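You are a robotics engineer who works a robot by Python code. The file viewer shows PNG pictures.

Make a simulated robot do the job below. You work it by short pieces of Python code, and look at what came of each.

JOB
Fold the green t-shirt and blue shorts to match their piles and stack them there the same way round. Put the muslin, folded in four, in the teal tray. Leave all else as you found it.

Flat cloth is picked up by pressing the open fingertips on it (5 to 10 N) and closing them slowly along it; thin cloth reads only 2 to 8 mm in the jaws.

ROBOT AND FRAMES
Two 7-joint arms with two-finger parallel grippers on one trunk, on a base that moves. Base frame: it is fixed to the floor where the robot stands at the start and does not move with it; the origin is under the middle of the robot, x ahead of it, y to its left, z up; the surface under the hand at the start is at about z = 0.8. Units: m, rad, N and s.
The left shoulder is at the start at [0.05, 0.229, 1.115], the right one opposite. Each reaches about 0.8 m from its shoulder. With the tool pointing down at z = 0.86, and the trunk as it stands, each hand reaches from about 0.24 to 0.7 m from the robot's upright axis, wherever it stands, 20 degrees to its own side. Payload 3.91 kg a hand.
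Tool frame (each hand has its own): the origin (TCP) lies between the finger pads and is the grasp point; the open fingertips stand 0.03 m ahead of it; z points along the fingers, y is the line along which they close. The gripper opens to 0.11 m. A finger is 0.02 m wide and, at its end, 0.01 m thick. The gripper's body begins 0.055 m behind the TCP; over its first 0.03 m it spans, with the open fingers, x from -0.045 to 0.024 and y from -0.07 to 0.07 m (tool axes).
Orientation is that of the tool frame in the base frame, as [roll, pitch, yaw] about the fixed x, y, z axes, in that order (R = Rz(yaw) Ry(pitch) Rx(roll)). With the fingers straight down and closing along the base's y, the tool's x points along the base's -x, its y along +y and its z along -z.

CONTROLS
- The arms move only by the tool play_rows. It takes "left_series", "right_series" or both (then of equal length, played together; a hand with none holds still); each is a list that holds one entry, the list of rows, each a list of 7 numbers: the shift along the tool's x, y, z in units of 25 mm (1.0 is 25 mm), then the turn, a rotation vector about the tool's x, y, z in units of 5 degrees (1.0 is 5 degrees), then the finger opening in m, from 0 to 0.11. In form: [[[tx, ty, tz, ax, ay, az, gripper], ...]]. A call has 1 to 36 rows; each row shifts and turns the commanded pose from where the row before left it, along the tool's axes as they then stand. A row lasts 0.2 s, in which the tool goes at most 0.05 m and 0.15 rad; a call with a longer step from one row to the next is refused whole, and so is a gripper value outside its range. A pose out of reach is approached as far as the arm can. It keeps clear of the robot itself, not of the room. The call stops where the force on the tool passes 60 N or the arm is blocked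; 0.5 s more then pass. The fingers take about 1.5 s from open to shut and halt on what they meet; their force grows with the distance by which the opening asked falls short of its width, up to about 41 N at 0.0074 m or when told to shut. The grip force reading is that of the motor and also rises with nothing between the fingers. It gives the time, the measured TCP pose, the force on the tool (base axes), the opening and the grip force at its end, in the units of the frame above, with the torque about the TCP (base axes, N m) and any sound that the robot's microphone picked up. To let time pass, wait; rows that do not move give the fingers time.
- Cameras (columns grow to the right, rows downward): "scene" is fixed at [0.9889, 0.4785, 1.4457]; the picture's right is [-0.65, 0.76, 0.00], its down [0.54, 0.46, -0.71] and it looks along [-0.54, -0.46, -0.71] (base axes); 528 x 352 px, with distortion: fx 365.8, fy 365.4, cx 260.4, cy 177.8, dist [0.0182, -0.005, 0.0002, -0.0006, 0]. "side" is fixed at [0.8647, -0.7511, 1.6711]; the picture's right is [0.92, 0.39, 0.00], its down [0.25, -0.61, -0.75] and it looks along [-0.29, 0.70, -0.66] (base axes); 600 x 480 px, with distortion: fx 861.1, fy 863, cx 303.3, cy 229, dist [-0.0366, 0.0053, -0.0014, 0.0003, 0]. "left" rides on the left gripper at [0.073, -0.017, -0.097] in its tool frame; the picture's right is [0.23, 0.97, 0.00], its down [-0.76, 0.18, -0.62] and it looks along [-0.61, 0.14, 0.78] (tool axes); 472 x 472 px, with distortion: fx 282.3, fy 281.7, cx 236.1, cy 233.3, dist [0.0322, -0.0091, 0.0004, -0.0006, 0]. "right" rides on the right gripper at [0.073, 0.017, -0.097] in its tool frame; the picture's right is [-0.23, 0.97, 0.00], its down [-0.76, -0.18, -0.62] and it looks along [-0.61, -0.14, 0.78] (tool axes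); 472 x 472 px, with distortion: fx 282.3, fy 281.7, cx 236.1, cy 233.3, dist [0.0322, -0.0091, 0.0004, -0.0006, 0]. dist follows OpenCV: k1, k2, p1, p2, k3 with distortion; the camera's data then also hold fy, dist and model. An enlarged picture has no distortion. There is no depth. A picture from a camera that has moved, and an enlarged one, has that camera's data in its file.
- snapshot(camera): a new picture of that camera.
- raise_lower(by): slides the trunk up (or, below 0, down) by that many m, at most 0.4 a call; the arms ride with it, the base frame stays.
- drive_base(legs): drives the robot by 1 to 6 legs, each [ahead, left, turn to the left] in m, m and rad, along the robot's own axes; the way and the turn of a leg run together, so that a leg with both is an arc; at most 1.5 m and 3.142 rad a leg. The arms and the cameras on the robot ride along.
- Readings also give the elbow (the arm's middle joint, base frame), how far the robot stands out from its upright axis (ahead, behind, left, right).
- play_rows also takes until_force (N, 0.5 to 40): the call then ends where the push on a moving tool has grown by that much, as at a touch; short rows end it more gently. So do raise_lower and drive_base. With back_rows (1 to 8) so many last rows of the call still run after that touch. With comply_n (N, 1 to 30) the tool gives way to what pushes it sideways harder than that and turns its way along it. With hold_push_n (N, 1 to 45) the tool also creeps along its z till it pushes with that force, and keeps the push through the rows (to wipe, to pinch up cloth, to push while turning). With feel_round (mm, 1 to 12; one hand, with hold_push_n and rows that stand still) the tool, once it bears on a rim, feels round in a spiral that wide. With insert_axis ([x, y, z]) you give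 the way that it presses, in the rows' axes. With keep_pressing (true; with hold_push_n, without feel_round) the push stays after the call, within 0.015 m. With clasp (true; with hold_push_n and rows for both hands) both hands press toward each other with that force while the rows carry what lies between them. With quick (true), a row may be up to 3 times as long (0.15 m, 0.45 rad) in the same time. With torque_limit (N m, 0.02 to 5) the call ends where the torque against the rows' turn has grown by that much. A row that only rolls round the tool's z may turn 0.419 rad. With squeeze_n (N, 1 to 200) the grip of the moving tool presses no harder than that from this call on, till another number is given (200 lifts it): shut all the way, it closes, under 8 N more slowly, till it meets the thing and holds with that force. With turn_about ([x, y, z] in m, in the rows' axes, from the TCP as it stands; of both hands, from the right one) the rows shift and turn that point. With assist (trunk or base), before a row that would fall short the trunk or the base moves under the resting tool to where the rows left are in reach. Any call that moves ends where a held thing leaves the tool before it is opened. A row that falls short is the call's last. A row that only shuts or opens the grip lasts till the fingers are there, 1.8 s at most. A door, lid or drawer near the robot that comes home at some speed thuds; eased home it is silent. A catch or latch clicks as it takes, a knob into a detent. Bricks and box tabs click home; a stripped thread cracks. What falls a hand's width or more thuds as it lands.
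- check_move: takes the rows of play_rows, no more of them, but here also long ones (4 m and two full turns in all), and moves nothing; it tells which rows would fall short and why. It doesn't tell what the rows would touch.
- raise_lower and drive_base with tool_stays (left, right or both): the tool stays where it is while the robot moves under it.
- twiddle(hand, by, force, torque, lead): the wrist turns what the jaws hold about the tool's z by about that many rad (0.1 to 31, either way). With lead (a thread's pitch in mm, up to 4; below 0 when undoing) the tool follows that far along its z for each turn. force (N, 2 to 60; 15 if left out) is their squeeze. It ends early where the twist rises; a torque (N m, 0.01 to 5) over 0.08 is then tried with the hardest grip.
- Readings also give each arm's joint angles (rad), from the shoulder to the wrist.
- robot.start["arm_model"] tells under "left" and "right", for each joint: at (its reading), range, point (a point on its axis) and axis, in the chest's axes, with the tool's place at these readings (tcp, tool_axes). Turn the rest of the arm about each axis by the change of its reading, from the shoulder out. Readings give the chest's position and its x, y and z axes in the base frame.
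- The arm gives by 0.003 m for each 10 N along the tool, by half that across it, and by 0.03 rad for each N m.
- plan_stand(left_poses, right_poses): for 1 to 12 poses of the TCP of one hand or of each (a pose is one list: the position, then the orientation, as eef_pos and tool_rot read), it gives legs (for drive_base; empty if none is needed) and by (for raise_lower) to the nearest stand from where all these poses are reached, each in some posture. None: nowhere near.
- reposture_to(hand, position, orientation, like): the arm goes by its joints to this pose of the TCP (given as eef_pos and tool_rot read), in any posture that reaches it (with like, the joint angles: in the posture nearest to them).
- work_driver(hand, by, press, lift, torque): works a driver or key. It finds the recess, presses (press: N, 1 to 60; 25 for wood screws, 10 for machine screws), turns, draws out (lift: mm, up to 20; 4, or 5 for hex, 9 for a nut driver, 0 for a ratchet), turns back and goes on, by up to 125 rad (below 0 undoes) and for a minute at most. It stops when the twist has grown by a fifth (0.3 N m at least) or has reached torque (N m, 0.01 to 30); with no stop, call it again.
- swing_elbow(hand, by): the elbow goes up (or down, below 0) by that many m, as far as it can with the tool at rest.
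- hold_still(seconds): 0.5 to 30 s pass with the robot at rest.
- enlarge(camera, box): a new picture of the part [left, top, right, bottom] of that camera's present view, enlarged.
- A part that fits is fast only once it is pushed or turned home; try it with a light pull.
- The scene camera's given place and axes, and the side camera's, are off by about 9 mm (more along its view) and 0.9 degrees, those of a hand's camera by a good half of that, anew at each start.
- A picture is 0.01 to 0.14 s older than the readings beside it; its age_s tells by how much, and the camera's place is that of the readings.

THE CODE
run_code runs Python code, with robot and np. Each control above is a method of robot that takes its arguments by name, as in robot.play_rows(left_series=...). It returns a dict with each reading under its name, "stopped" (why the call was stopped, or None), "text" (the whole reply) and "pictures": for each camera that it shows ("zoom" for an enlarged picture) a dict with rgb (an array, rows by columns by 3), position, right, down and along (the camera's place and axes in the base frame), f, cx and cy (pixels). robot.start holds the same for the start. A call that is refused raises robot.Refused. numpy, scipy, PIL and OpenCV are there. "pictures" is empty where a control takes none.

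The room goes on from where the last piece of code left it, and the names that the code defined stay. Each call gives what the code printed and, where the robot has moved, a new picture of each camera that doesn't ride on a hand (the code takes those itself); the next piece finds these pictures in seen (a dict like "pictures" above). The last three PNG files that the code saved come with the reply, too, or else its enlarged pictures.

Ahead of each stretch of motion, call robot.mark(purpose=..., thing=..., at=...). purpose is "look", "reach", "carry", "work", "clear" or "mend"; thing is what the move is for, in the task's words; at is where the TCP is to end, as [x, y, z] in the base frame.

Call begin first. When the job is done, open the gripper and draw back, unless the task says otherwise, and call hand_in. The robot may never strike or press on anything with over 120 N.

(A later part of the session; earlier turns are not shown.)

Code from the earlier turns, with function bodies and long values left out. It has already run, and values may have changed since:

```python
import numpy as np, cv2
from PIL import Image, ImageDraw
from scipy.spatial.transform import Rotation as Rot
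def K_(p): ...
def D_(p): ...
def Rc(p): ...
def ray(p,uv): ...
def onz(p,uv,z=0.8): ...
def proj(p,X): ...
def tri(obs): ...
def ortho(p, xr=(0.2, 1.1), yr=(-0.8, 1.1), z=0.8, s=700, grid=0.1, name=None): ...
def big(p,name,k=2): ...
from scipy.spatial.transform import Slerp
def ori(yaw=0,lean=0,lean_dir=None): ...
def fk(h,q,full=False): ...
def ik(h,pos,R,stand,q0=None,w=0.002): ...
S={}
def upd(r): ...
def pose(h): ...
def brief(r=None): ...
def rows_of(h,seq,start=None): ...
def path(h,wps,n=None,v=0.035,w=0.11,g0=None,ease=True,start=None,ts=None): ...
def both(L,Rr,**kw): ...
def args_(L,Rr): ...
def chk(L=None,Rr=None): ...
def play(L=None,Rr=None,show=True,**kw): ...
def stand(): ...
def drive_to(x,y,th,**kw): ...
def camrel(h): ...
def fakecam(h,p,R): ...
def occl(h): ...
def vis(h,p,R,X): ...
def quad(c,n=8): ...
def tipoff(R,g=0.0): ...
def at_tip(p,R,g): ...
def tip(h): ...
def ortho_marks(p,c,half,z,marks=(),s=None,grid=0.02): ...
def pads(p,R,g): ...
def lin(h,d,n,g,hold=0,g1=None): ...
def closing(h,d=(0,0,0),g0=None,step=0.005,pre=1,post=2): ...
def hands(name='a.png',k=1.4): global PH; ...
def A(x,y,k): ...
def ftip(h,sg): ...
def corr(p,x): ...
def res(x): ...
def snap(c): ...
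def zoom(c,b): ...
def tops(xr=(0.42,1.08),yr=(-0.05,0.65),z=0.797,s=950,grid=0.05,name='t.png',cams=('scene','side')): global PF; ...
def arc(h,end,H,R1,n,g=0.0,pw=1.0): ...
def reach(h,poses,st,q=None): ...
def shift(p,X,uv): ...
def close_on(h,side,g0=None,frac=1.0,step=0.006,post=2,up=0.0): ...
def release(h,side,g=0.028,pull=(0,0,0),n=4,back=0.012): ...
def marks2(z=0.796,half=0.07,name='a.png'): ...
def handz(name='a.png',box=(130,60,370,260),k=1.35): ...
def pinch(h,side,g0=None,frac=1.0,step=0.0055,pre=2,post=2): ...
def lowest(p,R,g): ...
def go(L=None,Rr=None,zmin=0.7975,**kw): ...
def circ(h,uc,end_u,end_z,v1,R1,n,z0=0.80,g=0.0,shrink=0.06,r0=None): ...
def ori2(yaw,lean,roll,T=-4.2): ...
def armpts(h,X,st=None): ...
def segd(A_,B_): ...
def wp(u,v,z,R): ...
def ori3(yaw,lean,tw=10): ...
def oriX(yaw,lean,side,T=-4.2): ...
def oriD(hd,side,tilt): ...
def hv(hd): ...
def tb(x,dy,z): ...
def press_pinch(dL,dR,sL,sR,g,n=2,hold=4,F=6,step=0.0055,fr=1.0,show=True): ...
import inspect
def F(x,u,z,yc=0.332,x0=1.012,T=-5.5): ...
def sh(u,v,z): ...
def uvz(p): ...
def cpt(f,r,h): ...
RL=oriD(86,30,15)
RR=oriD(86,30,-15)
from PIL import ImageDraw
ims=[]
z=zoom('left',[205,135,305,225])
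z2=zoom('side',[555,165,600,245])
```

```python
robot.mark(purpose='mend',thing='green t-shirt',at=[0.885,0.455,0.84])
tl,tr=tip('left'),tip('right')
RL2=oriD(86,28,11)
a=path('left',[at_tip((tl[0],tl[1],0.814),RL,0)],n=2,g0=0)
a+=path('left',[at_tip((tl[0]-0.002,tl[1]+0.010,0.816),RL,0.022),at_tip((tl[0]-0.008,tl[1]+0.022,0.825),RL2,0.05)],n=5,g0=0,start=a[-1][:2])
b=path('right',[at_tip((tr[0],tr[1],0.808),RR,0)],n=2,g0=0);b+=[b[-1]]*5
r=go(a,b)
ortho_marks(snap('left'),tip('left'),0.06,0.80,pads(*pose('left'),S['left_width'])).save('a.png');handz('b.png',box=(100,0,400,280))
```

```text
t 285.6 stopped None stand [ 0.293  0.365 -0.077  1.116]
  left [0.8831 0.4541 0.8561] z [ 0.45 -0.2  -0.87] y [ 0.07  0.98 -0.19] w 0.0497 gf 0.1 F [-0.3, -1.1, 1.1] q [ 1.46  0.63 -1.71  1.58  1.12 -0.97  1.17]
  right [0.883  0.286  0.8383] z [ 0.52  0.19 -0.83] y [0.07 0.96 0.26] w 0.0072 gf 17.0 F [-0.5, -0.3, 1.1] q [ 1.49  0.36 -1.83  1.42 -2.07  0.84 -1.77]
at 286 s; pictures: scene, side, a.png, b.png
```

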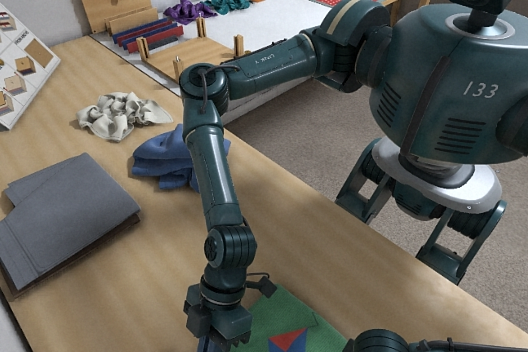

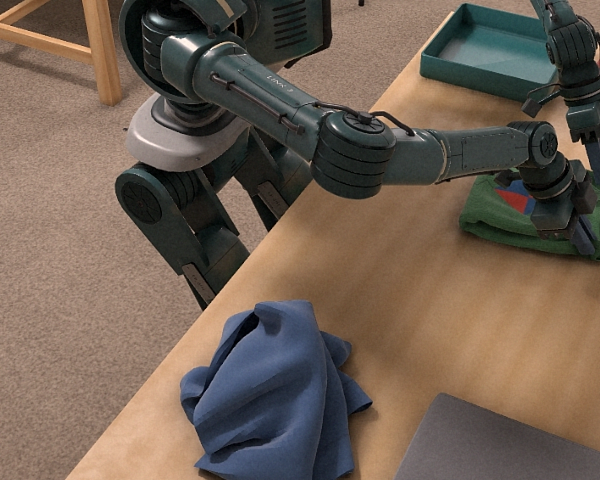

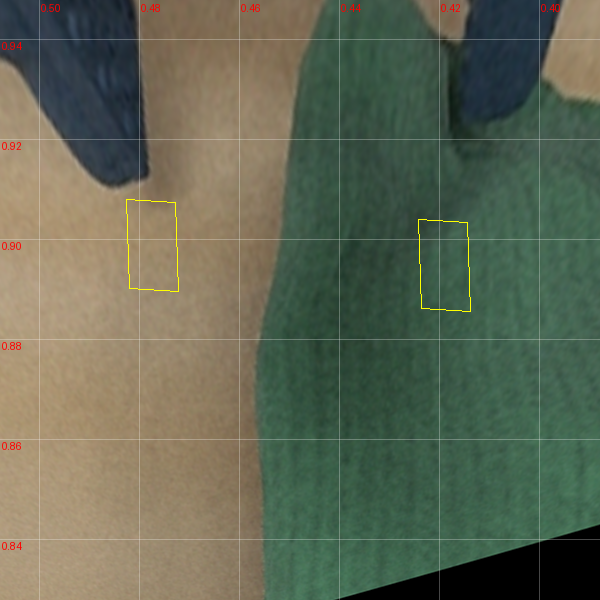

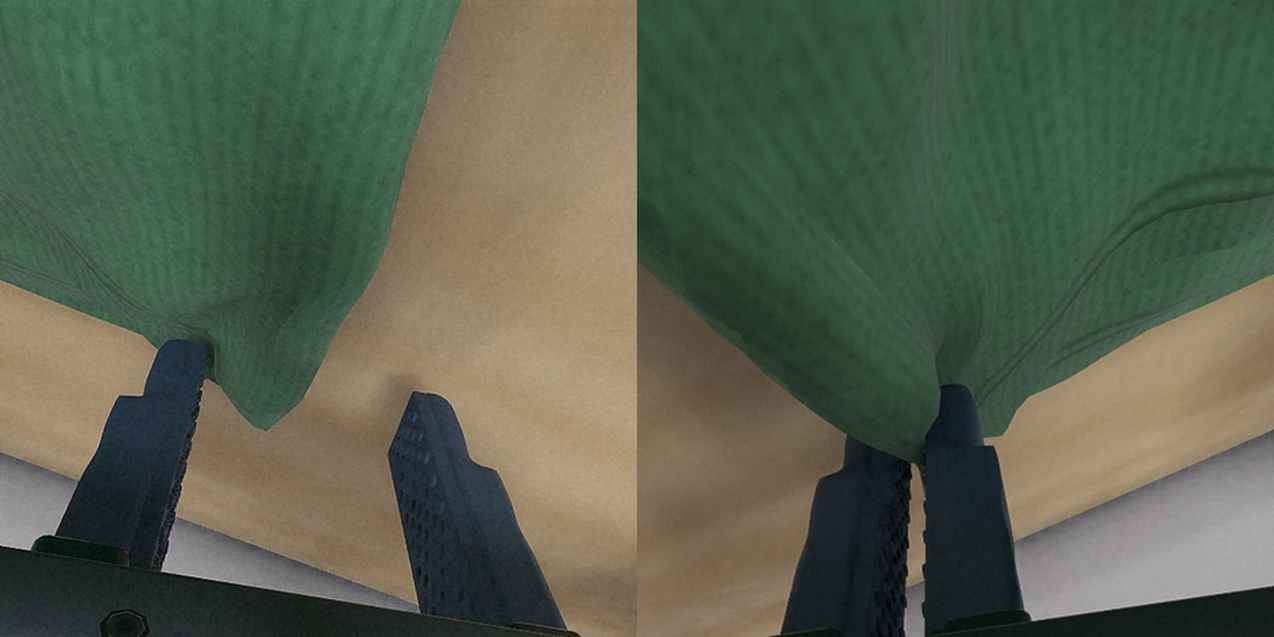

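```python
RL2=oriD(86,28,11)
a=path('left',[at_tip((0.880,0.444,0.826),RL2,0.048),at_tip((0.877,0.4425,0.808),RL2,0.048)],n=4)
r=go(a,None)
r=go(lin('left',(0,0,-0.004),2,0.048,5),None,hold_push_n=6,zmin=0.791)
print(tip('left'));handz('a.png',box=(100,40,400,280))
```

```text
t 286.9 stopped None stand [ 0.293  0.365 -0.077  1.116]
  left [0.8722 0.4483 0.8381] z [ 0.46 -0.21 -0.86] y [ 0.07  0.98 -0.2 ] w 0.0497 gf 0.1 F [-0.6, -1.0, 1.2] q [ 1.42  0.63 -1.72  1.61  1.05 -0.95  1.23]
  right [0.883  0.2858 0.8382] z [ 0.52  0.19 -0.83] y [0.07 0.96 0.26] w 0.0072 gf 17.8 F [-0.7, -0.1, 1.2] q [ 1.48  0.36 -1.83  1.42 -2.07  0.84 -1.77]
t 288.4 stopped None stand [ 0.292  0.365 -0.077  1.116]
  left [0.8726 0.4478 0.8331] z [ 0.46 -0.21 -0.87] y [ 0.07  0.98 -0.2 ] w 0.0494 gf 0.0 F [-3.6, -0.1, 5.6] q [ 1.41  0.62 -1.72  1.6   1.04 -0.94  1.23]
  right [0.8827 0.2859 0.8385] z [ 0.52  0.19 -0.83] y [0.07 0.96 0.26] w 0.0072 gf 17.8 F [-0.4, -0.1, 1.2] q [ 1.48  0.36 -1.83  1.42 -2.07  0.84 -1.77]
[0.87740476 0.44131027 0.80252554]
at 288 s; pictures: scene, side, a.png
```

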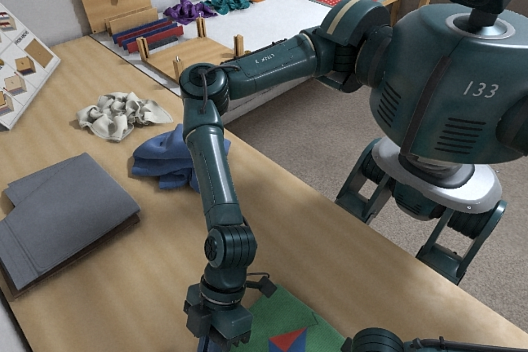

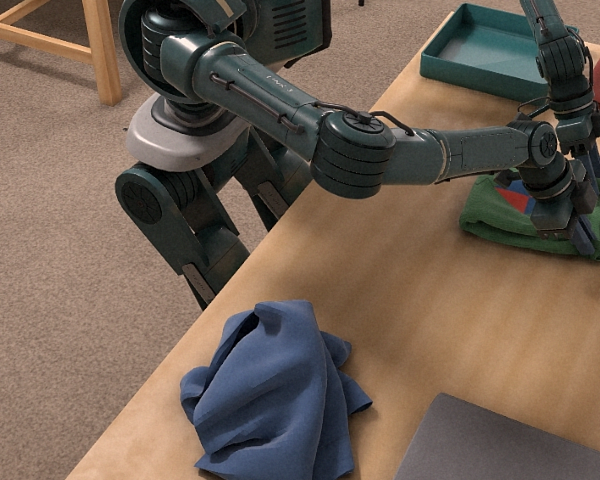

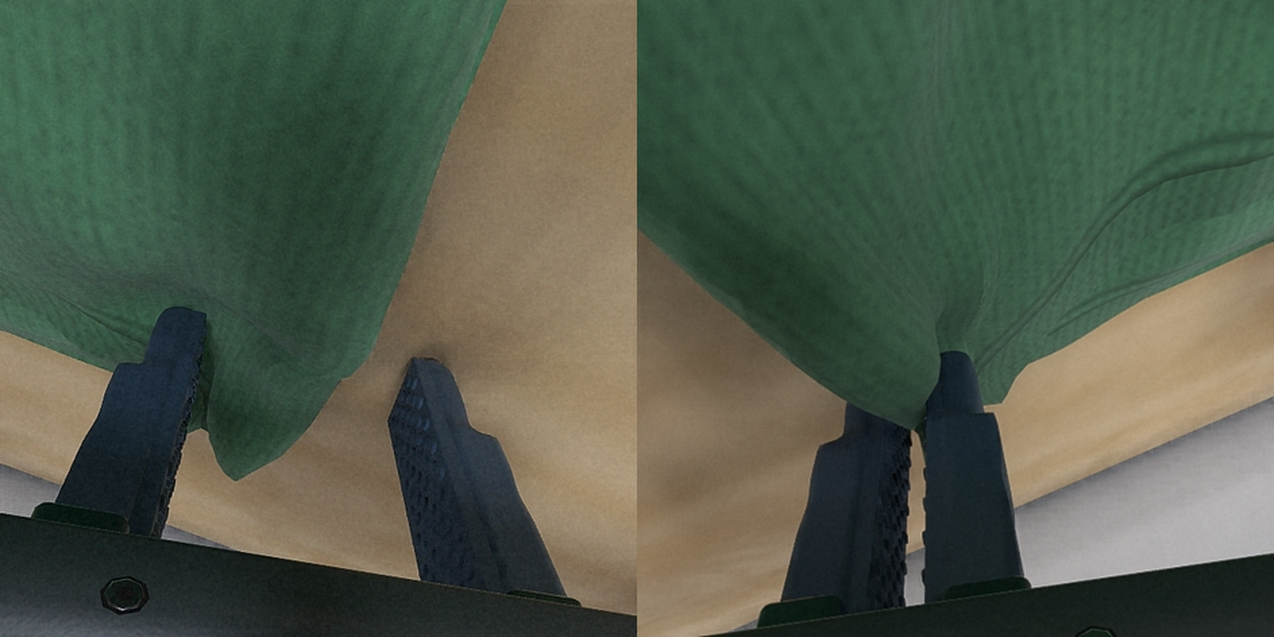

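```python
def scoop(h,side,R1,g0=None,step=0.005,gend=0.007,pre=1,post=2,xc=0.01):
    """shut with the tip edge of the finger on tool-y side 'side' kept in place, turning to R1"""
    p,R=pose(h);g0=g0 or S[h+'_width'];P=p+R.apply([xc,side*g0/2,0.03]);n=int(round(g0/step));sl=Slerp([0,1],Rot.concatenate([R,R1]))
    out=[(p,R,g0)]*pre
    for i in range(1,n+1):
        gi=g0*(1-i/n);Ri=sl(min(1,i/(0.7*n)));out.append((P-Ri.apply([xc,side*max(gi,gend)/2,0.03]),Ri,gi))
    return out+[out[-1]]*post
RL3=oriD(86,28,23)
r=play(scoop('left',-1,RL3),None,hold_push_n=6)
print(tip('left'));handz('a.png',box=(100,40,400,280))
```

```text
t 296.0 stopped None stand [ 0.292  0.365 -0.077  1.116]
  left [0.873  0.4317 0.8333] z [ 0.45 -0.38 -0.81] y [ 0.07  0.92 -0.39] w 0.0065 gf 15.9 F [-1.0, 0.1, 6.5] q [ 1.34  0.66 -1.65  1.59  1.1  -0.77  1.21]
  right [0.8828 0.2859 0.8385] z [ 0.52  0.19 -0.83] y [0.07 0.96 0.26] w 0.0072 gf 17.5 F [-0.5, -0.2, 1.1] q [ 1.48  0.36 -1.83  1.42 -2.07  0.84 -1.77]
[0.87749163 0.41907507 0.80465674]
at 296 s; pictures: scene, side, a.png
```

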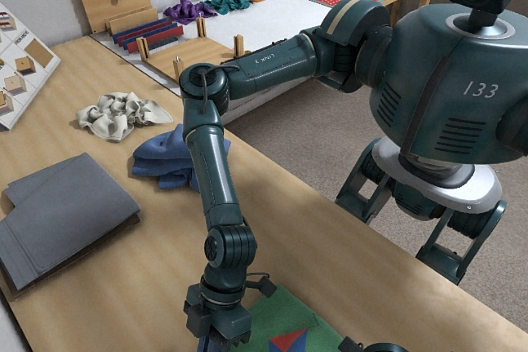

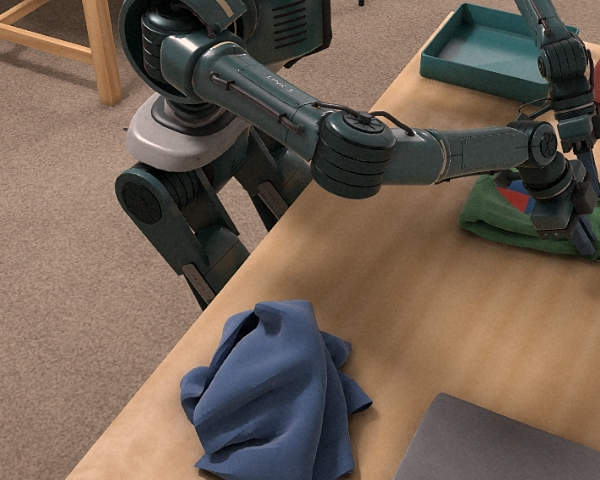

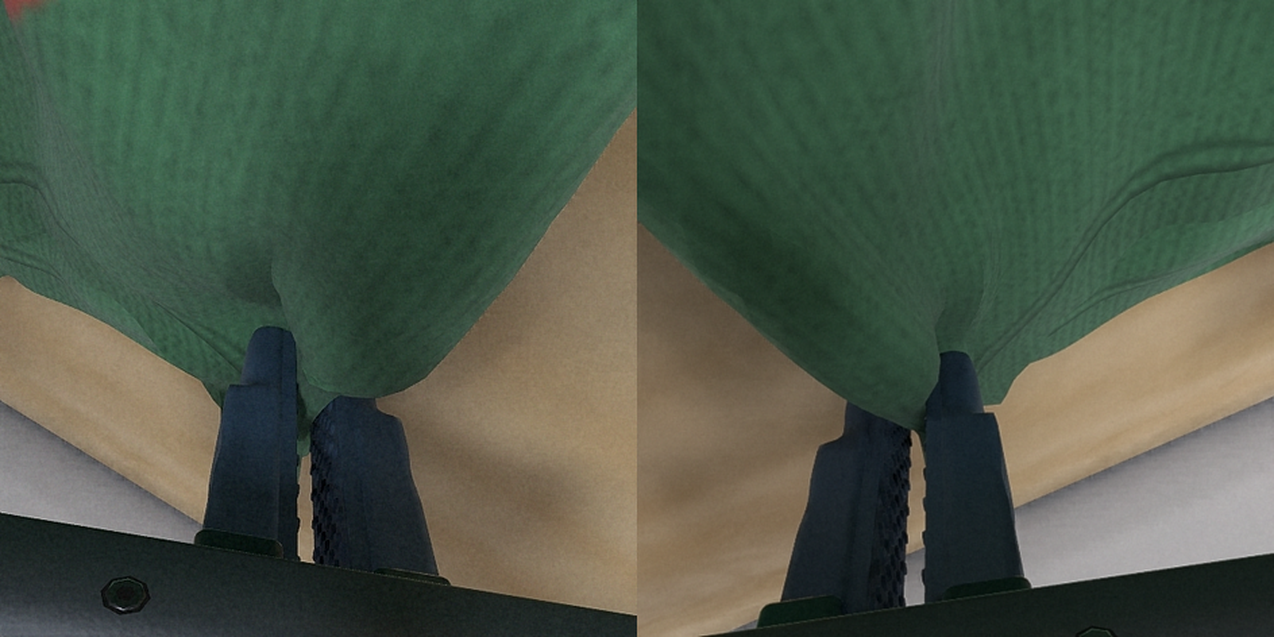

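```python
robot.mark(purpose='carry',thing='green t-shirt',at=[0.845,0.45,1.09])
L=[at_tip((0.872,0.421,0.87),oriD(86,32,19),0),at_tip((0.845,0.432,0.97),oriD(86,42,17),0),at_tip((0.843,0.447,1.055),oriD(86,48,16),0)]
R_=[at_tip((0.883,0.293,0.875),oriD(86,34,-15),0),at_tip((0.845,0.303,0.98),oriD(86,43,-16),0),at_tip((0.837,0.318,1.069),oriD(86,48,-16),0)]
a,b=both(L,R_,gl=0,gr=0,v=0.024)
print(len(a));r=go(a,b)
hands('a.png');z=zoom('side',[440,40,600,260]);Image.fromarray(z['rgb']).resize((1000,800)).save('b.png')
```

```text
15
t 299.5 stopped None stand [ 0.293  0.365 -0.077  1.116]
  left [0.8292 0.4539 1.0788] z [ 0.72 -0.23 -0.65] y [ 0.07  0.96 -0.27] w 0.006 gf 14.2 F [-0.7, -1.8, 1.5] q [ 1.75  0.81 -1.48  2.04  1.03 -1.26  1.45]
  right [0.8229 0.3109 1.095 ] z [ 0.75  0.13 -0.65] y [0.07 0.96 0.28] w 0.0072 gf 17.9 F [-0.5, -0.6, 0.3] q [ 1.91  0.44 -1.63  1.85 -2.08  1.25 -1.48]
at 300 s; pictures: scene, side, a.png, b.png
```

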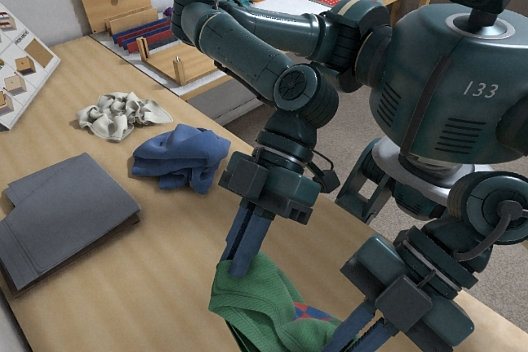

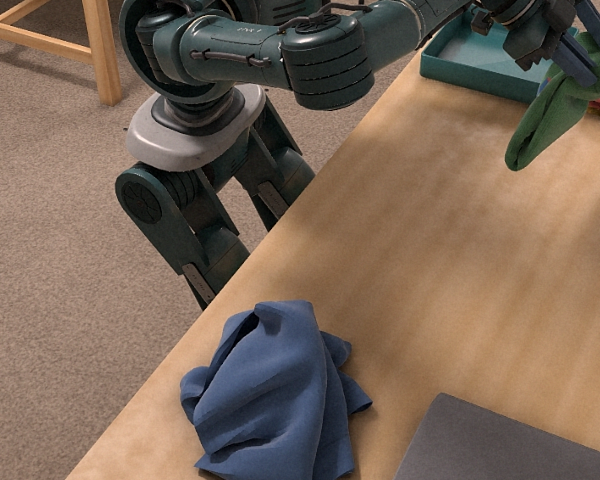

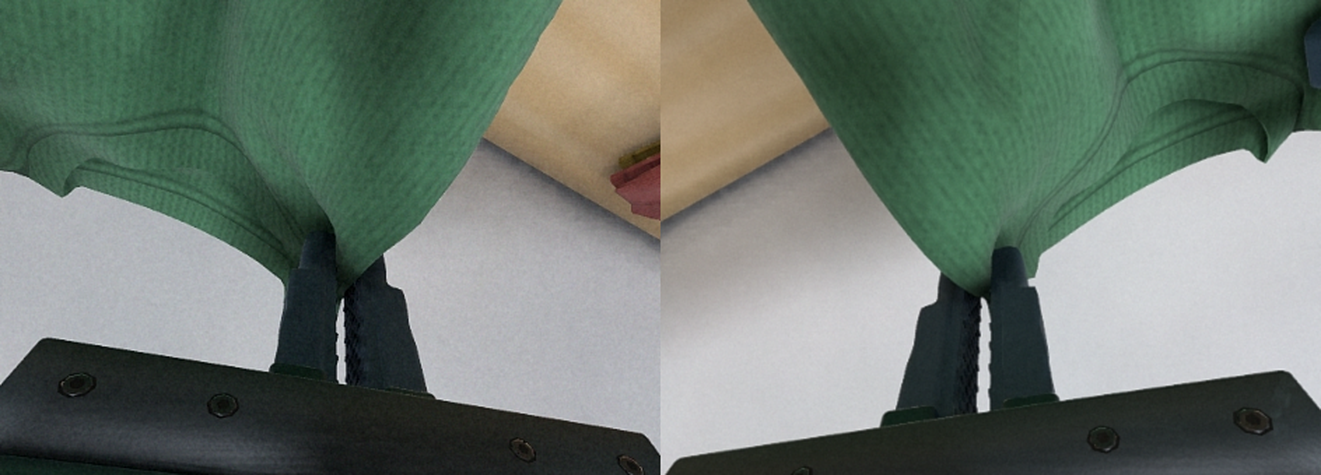

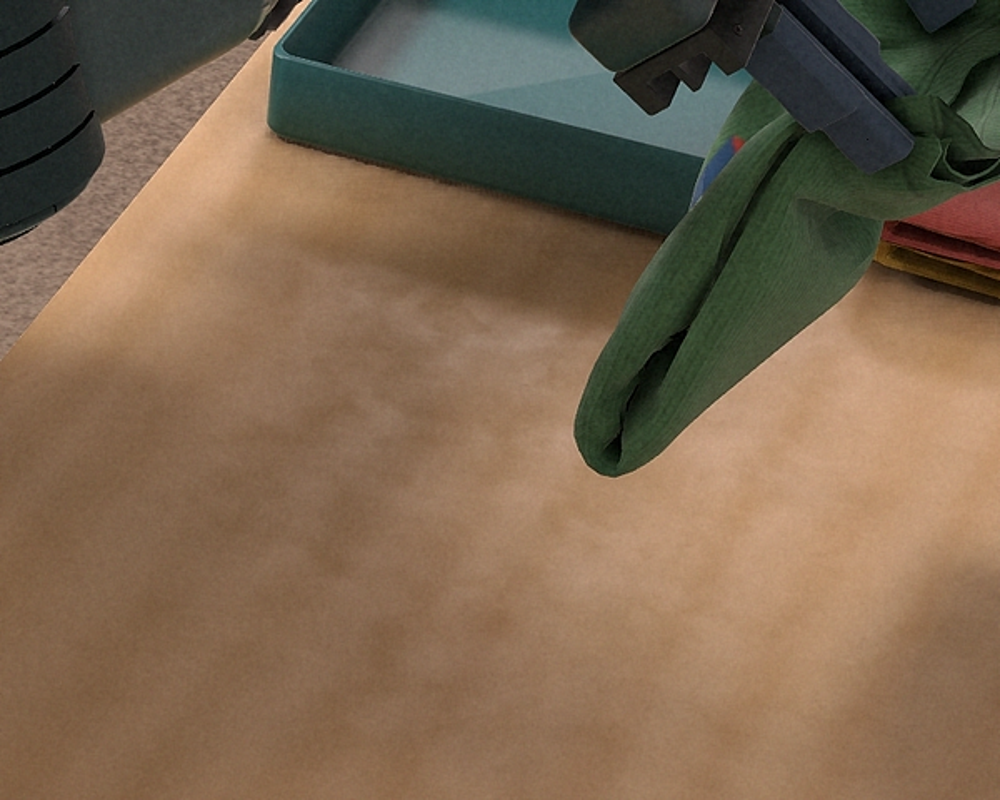

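```python
def ray(p,uv):
    a=np.array(onz(p,uv,0.0)).reshape(-1)[:3];c=np.array(p['position']);return c,(a-c)/np.linalg.norm(a-c)
def ony(p,uv,y):
    c,d=ray(p,uv);return c+d*(y-c[1])/d[1]
k=z['rgb'].shape[1]/1000
for uv in((612,476),(575,425),(640,445)):
    print(ony(z,(uv[0]*k,uv[1]*k),0.292).round(3))
print(tip('left'),tip('right'))
for st in([0.317,0.665,-0.078,1.116],[0.317,0.665,-0.078,1.06]):
    reach('left',[at_tip((1.0075,0.815,0.84),oriD(87,36,16),0)],st)
    reach('right',[at_tip((1.021,0.690,0.84),oriD(87,38,-16),0)],st)
print(robot.plan_stand(left_poses=[list(at_tip((1.0075,0.815,0.84),oriD(87,36,16),0)[0])+list(oriD(87,36,16).as_euler('xyz'))],right_poses=[list(at_tip((1.021,0.69,0.84),oriD(87,38,-16),0)[0])+list(oriD(87,38,-16).as_euler('xyz'))])['text'])
```

```text
Traceback (most recent call last):
  File "code130", line 2, in ray
    a=np.array(onz(p,uv,0.0)).reshape(-1)[:3];c=np.array(p['position']);return c,(a-c)/np.linalg.norm(a-c)
               ~~~^^^^^^^^^^
  File "code130", line 2, in ray
    a=np.array(onz(p,uv,0.0)).reshape(-1)[:3];c=np.array(p['position']);return c,(a-c)/np.linalg.norm(a-c)
               ~~~^^^^^^^^^^
  File "code130", line 2, in ray
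    a=np.array(onz(p,uv,0.0)).reshape(-1)[:3];c=np.array(p['position']);return c,(a-c)/np.linalg.norm(a-c)
               ~~~^^^^^^^^^^
RecursionError: maximum recursion depth exceeded
at 300 s; pictures: none, as the robot has not moved
```

```python
import dis
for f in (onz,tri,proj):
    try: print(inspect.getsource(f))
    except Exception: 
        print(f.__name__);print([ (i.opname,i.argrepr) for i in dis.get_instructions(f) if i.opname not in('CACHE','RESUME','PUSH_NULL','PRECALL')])
print([k for k in z.keys()]);print({k:v for k,v in z.items() if k not in('rgb',)})
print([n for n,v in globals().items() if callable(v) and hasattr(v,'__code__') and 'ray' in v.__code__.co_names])
```

```text
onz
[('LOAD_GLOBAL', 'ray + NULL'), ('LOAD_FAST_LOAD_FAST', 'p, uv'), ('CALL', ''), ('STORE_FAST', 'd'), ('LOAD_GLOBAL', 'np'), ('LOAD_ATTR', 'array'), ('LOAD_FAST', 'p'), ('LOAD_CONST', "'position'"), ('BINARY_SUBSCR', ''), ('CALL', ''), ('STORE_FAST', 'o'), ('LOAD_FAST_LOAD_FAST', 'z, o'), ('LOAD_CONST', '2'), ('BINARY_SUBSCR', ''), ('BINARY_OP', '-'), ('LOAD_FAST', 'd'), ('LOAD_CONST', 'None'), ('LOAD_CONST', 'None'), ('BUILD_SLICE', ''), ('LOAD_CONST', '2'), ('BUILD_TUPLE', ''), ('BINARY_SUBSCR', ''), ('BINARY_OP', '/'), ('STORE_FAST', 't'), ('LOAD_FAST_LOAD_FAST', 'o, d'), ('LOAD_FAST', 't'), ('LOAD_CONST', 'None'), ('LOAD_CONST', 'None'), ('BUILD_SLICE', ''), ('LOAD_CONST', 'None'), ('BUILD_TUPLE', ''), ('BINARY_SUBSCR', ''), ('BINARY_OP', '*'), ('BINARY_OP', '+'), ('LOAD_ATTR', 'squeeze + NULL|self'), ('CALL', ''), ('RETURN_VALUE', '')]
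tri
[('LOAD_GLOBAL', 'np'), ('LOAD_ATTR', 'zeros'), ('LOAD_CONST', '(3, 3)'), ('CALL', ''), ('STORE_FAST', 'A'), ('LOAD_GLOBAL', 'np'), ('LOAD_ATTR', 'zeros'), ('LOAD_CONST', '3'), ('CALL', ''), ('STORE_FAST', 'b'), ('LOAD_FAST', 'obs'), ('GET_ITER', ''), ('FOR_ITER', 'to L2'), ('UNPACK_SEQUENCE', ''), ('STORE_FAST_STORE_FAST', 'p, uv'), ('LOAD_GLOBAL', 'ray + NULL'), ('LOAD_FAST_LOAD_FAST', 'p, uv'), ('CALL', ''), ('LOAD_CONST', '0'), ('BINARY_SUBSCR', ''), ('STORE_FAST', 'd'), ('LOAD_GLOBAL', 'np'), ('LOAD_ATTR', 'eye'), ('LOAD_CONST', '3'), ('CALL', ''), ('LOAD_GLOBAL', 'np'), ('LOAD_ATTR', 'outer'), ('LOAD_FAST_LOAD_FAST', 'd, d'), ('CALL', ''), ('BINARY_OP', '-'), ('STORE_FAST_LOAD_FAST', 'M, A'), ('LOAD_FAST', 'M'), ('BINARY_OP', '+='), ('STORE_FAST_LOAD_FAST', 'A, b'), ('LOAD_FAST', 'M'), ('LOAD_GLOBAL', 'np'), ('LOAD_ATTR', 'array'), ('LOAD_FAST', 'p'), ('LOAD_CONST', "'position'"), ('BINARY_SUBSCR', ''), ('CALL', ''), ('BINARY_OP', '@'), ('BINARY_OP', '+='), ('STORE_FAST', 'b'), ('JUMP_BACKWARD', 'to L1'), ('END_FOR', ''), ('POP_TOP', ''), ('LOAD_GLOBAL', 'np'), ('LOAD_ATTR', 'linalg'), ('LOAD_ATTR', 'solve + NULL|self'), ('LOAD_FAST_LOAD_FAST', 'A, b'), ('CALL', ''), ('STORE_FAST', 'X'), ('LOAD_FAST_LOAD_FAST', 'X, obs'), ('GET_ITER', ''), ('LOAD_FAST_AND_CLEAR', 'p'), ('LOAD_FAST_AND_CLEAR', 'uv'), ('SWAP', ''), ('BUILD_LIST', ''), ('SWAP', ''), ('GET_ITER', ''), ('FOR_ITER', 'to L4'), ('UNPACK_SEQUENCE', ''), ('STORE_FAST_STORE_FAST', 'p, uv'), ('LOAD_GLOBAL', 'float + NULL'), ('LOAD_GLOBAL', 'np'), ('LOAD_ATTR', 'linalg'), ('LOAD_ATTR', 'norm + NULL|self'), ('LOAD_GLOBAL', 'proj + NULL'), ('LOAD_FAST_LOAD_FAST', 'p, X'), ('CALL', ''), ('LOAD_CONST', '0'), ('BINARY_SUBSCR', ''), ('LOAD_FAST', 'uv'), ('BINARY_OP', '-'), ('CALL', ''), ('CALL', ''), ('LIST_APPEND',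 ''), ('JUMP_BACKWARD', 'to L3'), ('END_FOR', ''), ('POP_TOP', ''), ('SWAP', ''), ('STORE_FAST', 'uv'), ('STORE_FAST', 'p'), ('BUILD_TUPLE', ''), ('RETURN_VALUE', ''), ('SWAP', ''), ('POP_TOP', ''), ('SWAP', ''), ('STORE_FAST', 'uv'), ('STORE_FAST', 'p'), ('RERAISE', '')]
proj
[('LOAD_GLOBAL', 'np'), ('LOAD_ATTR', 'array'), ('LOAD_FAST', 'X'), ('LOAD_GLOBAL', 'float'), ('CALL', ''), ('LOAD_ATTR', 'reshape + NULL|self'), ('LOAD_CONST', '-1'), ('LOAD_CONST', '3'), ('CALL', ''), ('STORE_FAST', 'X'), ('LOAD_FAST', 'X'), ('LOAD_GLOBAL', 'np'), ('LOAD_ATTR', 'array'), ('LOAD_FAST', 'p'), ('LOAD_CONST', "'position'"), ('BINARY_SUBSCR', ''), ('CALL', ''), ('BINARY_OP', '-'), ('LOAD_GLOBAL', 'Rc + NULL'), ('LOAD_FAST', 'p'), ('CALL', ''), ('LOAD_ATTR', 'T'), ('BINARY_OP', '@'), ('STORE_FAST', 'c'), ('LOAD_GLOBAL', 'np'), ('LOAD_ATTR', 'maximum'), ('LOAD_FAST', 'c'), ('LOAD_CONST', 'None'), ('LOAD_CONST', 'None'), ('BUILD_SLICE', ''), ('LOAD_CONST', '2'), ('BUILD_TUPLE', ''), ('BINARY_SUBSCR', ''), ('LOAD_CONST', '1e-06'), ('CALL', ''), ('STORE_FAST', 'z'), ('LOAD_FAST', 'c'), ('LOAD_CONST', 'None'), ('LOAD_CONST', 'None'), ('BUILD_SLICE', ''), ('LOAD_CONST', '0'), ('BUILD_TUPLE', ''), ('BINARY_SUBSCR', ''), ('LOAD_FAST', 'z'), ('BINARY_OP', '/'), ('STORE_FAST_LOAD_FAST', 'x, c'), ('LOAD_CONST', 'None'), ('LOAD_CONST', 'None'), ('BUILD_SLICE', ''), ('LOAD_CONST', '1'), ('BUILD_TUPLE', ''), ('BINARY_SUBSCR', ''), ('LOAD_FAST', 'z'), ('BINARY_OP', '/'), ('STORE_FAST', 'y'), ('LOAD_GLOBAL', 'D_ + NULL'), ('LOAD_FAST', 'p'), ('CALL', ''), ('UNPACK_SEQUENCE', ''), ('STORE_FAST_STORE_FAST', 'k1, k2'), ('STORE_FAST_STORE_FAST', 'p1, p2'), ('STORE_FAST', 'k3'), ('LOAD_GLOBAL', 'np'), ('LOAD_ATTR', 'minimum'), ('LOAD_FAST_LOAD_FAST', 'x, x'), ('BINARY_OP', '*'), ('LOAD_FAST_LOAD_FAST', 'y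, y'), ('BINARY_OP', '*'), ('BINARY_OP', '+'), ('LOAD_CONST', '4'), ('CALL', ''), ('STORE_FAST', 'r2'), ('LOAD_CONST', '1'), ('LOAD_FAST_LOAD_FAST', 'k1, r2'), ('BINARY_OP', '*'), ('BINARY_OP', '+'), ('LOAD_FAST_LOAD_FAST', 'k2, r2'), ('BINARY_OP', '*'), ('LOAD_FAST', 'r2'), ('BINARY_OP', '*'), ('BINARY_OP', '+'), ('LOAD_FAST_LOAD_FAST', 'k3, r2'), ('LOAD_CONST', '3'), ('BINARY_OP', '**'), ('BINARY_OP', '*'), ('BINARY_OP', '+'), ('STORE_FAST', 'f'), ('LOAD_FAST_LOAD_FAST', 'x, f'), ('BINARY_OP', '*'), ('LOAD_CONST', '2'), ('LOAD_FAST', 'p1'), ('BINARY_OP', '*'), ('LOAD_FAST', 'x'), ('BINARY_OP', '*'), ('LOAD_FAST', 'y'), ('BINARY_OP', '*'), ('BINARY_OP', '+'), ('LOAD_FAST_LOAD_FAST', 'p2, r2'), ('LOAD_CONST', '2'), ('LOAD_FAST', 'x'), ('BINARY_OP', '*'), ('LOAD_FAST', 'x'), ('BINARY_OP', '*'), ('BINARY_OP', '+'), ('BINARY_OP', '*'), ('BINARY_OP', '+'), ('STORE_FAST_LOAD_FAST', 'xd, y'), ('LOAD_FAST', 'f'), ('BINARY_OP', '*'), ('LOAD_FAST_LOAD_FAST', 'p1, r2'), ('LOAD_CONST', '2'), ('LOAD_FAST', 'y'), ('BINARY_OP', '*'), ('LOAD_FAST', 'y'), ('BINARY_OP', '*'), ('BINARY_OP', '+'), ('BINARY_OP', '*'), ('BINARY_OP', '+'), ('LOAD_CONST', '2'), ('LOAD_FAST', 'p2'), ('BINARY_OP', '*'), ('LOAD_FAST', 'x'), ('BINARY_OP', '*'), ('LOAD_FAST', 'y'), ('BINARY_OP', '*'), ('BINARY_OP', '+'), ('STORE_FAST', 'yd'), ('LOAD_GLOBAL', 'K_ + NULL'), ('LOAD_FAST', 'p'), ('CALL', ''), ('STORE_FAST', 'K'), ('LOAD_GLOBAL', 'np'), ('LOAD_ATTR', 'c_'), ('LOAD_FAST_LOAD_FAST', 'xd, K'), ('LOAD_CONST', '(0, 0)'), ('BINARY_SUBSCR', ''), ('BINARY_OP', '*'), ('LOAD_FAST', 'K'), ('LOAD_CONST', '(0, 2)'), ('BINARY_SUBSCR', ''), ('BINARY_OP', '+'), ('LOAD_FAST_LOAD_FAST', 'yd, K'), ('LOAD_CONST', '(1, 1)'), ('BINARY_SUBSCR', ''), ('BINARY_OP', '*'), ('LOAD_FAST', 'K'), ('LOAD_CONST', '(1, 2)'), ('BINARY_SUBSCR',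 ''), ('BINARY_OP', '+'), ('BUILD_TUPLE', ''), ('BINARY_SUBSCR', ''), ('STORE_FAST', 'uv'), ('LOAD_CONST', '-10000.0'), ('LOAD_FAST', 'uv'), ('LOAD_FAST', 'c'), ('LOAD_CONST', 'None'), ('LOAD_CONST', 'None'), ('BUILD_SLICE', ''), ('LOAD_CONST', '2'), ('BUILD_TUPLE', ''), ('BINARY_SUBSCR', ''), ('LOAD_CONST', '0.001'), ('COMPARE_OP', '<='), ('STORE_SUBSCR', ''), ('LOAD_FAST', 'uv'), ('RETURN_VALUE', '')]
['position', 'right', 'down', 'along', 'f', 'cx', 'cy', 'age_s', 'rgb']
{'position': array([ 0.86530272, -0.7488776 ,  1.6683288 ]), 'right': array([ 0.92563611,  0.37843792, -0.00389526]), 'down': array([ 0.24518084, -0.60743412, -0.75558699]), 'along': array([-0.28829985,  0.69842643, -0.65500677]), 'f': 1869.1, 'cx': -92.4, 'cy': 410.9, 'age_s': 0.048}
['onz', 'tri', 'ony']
at 300 s; pictures: none, as the robot has not moved
```

```python
def ray(p,uv):
    uv=np.array(uv,float).reshape(-1,1,2)
    n=cv2.undistortPoints(uv,np.array(K_(p),float),np.array(D_(p),float)).reshape(-1,2)
    d=np.c_[n,np.ones(len(n))]@Rc(p)
    return d/np.linalg.norm(d,axis=1)[:,None]
import cv2
ps=snap('side');X=np.array([0.7,0.3,0.8]);print(onz(ps,proj(ps,X),0.8),onz(z,proj(z,X),0.8))
def ony(p,uv,y):
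    c=np.array(p['position']);d=ray(p,uv)[0];return c+d*(y-c[1])/d[1]
k=z['rgb'].shape[1]/1000
for uv in((612,476),(575,425),(640,445)):
    print(ony(z,(uv[0]*k,uv[1]*k),0.292).round(3))
print(tip('left'),tip('right'))
for st in([0.317,0.665,-0.078,1.116],[0.317,0.665,-0.078,1.06]):
    reach('left',[at_tip((1.0075,0.815,0.84),oriD(87,36,16),0)],st)
    reach('right',[at_tip((1.021,0.690,0.84),oriD(87,38,-16),0)],st)
print(robot.plan_stand(left_poses=[list(map(float,list(at_tip((1.0075,0.815,0.84),oriD(87,36,16),0)[0])+list(oriD(87,36,16).as_euler('xyz'))))],right_poses=[list(map(float,list(at_tip((1.021,0.69,0.84),oriD(87,38,-16),0)[0])+list(oriD(87,38,-16).as_euler('xyz'))))])['text'])
```

```text
[0.70001166 0.30004326 0.8       ] [0.70001166 0.30004326 0.8       ]
[0.769 0.292 0.911]
[0.751 0.292 0.932]
[0.777 0.292 0.929]
[0.84408114 0.44542926 1.05221433] [0.83889892 0.31742573 1.06851511]
  left [0.998 0.824 0.869] [ 1.37  0.67 -1.56  1.27  1.2  -0.77  0.85] 0.0 0.0
  right [1.01  0.682 0.869] [ 1.41 -0.14 -1.68  0.64 -1.99  0.77 -2.09] 0.0 0.0
  left [0.998 0.824 0.869] [ 1.45  0.69 -1.51  1.32  1.25 -0.88  0.83] 0.0 0.0
  right [1.01  0.682 0.869] [ 1.51 -0.1  -1.64  0.72 -1.96  0.86 -2.09] 0.0 0.0
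legs: [[0.0, 0.3, 0.0], [0.0, 0.0, 0.262]]
by: -0.1
at 300 s; pictures: scene, side
```

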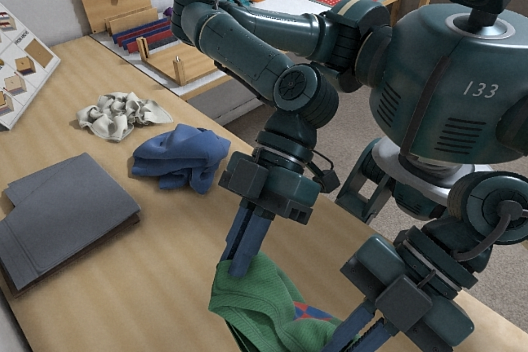

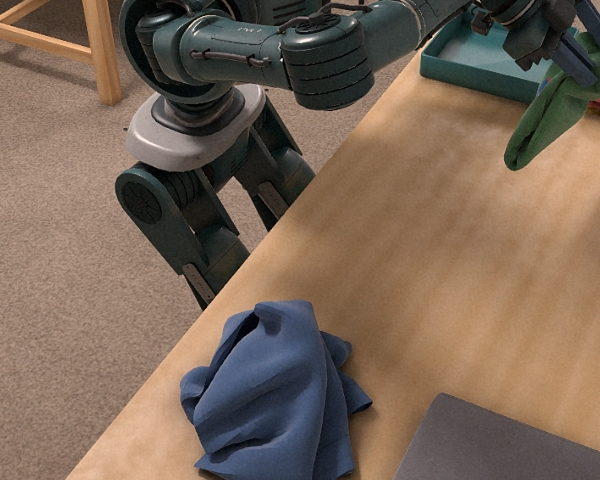

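```python
robot.mark(purpose='carry',thing='green t-shirt',at=[0.90,0.825,1.05])
drive_to(0.317,0.662,-0.078);brief()
hands('a.png')
z=zoom('side',[480,0,600,150]);Image.fromarray(z['rgb']).resize((1000,800)).save('b.png')
```

```text
t 303.8 stopped None stand [ 0.317  0.661 -0.077  1.116]
  left [0.8531 0.7498 1.0785] z [ 0.72 -0.23 -0.65] y [ 0.07  0.96 -0.27] w 0.006 gf 14.2 F [-0.6, -1.7, 1.7] q [ 1.74  0.8  -1.48  2.04  1.03 -1.26  1.45]
  right [0.8466 0.6066 1.095 ] z [ 0.75  0.13 -0.65] y [0.07 0.96 0.28] w 0.0072 gf 17.1 F [-0.8, -0.5, 0.4] q [ 1.91  0.44 -1.63  1.85 -2.08  1.25 -1.48]
at 304 s; pictures: scene, side, a.png, b.png
```

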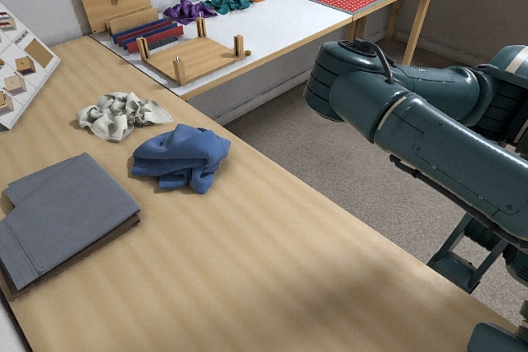

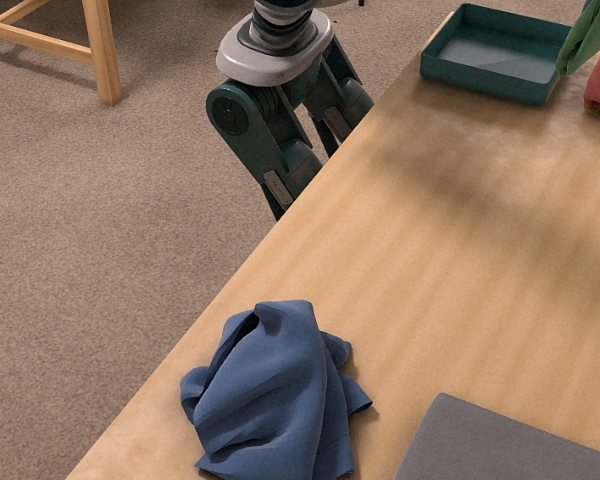

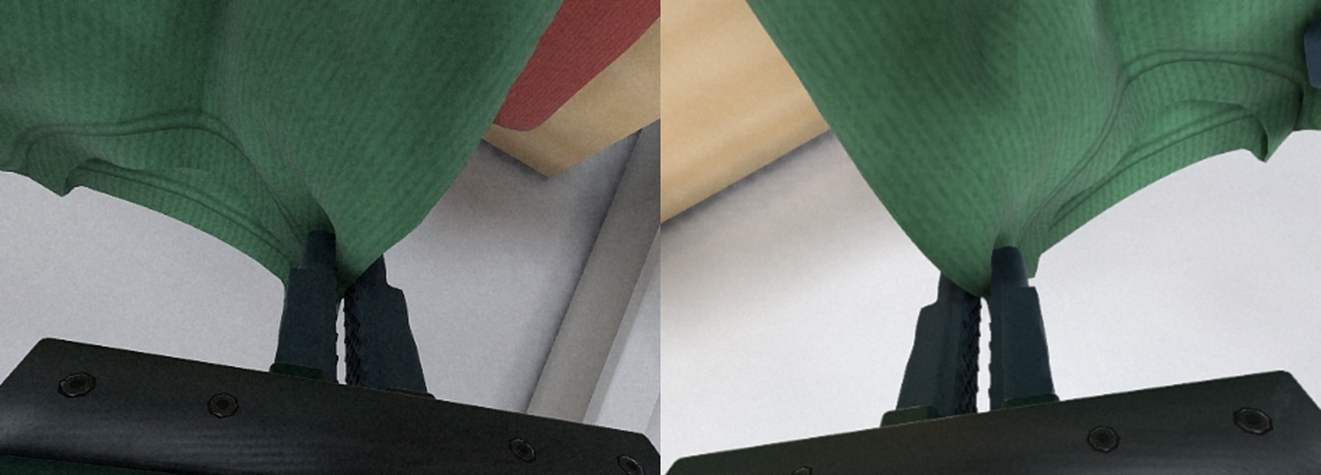

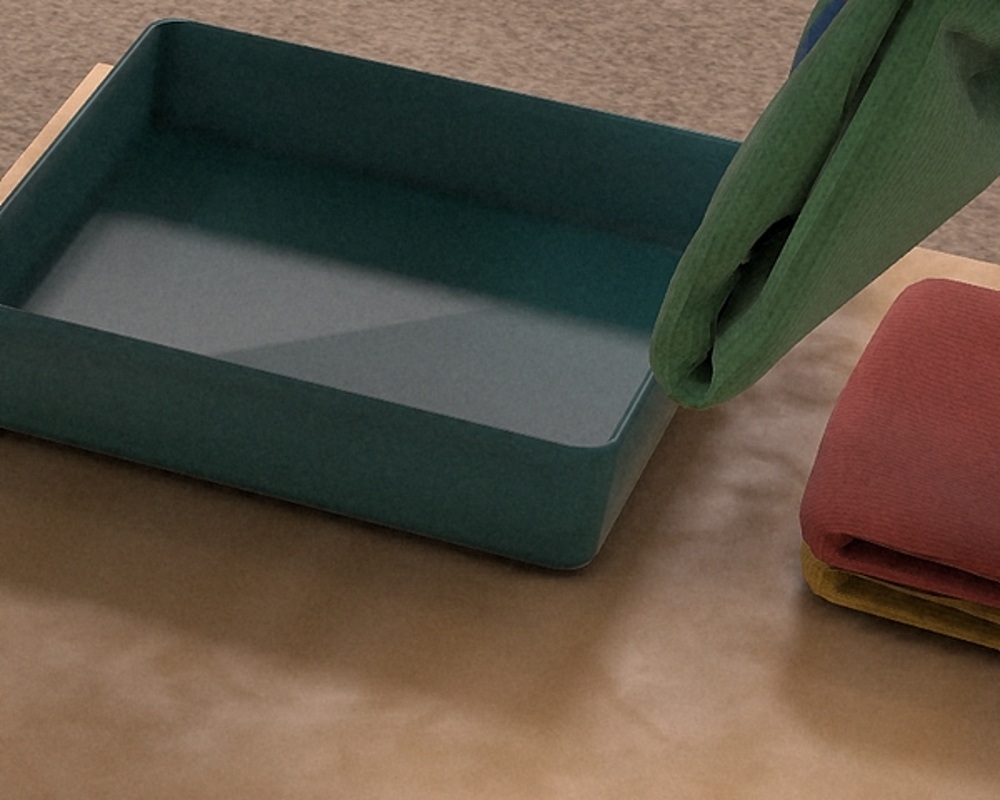

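```python
k=z['rgb'].shape[1]/1000
print('yellow bottom',onz(z,(830*k,602*k),0.794).round(3),onz(z,(999*k,652*k),0.794).round(3))
for uv in((800,520),(802,565),(835,505)): print(ony(z,(uv[0]*k,uv[1]*k),0.675).round(3))
print('far-left of fold',onz(z,(905*k,290*k),0.835).round(3),onz(z,(930*k,279*k),0.84).round(3))
print('green',ony(z,(695*k,408*k),0.588).round(3),ony(z,(651*k,355*k),0.588).round(3))
ortho(snap('left'),(0.8,1.14),(0.62,0.98),0.82,1800,0.02).save('a.png')
```

```text
yellow bottom [0.845 0.68  0.794] [0.903 0.67  0.794]
[0.829 0.675 0.826]
[0.833 0.675 0.809]
[0.839 0.675 0.834]
far-left of fold [0.841 0.832 0.835] [0.849 0.834 0.84 ]
green [0.792 0.588 0.91 ] [0.775 0.588 0.926]
at 304 s; pictures: a.png
```

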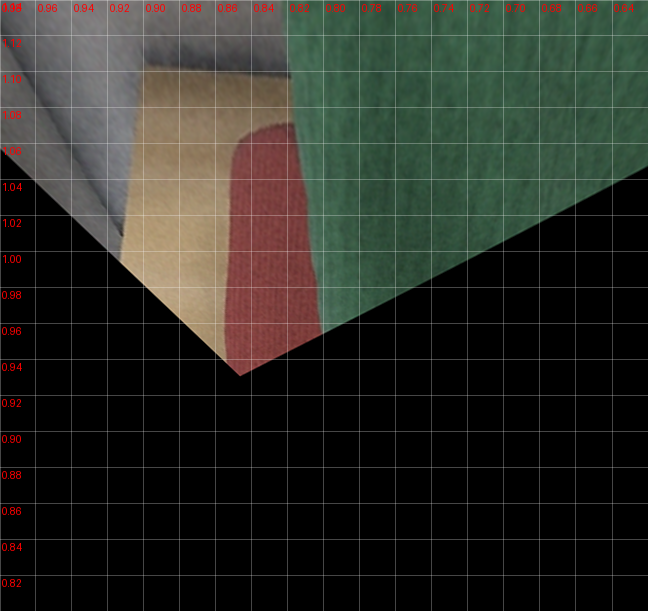

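```python
tl,tr=tip('left'),tip('right');print(tl,tr)
L=[at_tip((0.90,0.80,1.035),oriD(87,48,16),0),at_tip((0.922,0.826,1.005),oriD(87,48,16),0),at_tip((0.924,0.826,0.984),oriD(87,48,16),0)]
R_=[at_tip((0.895,0.672,1.05),oriD(87,48,-16),0),at_tip((0.917,0.698,1.02),oriD(87,48,-16),0),at_tip((0.919,0.698,0.999),oriD(87,48,-16),0)]
a,b=both(L,R_,gl=0,gr=0,v=0.018)
print(len(a));r=go(a,b)
hands('a.png')
z=zoom('side',[530,40,600,130]);Image.fromarray(z['rgb']).resize((1000,800)).save('b.png')
```

```text
[0.86794187 0.74129015 1.05190486] [0.86259239 0.61314173 1.06851511]
11
t 307.4 stopped None stand [ 0.317  0.661 -0.077  1.116]
  left [0.9083 0.8339 1.0107] z [ 0.73 -0.22 -0.64] y [ 0.05  0.96 -0.27] w 0.006 gf 13.7 F [-0.7, -1.8, 1.7] q [ 1.6   0.98 -1.55  1.91  0.95 -0.98  1.27]
  right [0.9028 0.691  1.0262] z [ 0.75  0.14 -0.64] y [0.05 0.96 0.28] w 0.0072 gf 17.3 F [-0.6, -0.2, 0.7] q [ 1.76  0.13 -1.71  1.5  -2.22  1.13 -1.46]
at 308 s; pictures: scene, side, a.png, b.png
```

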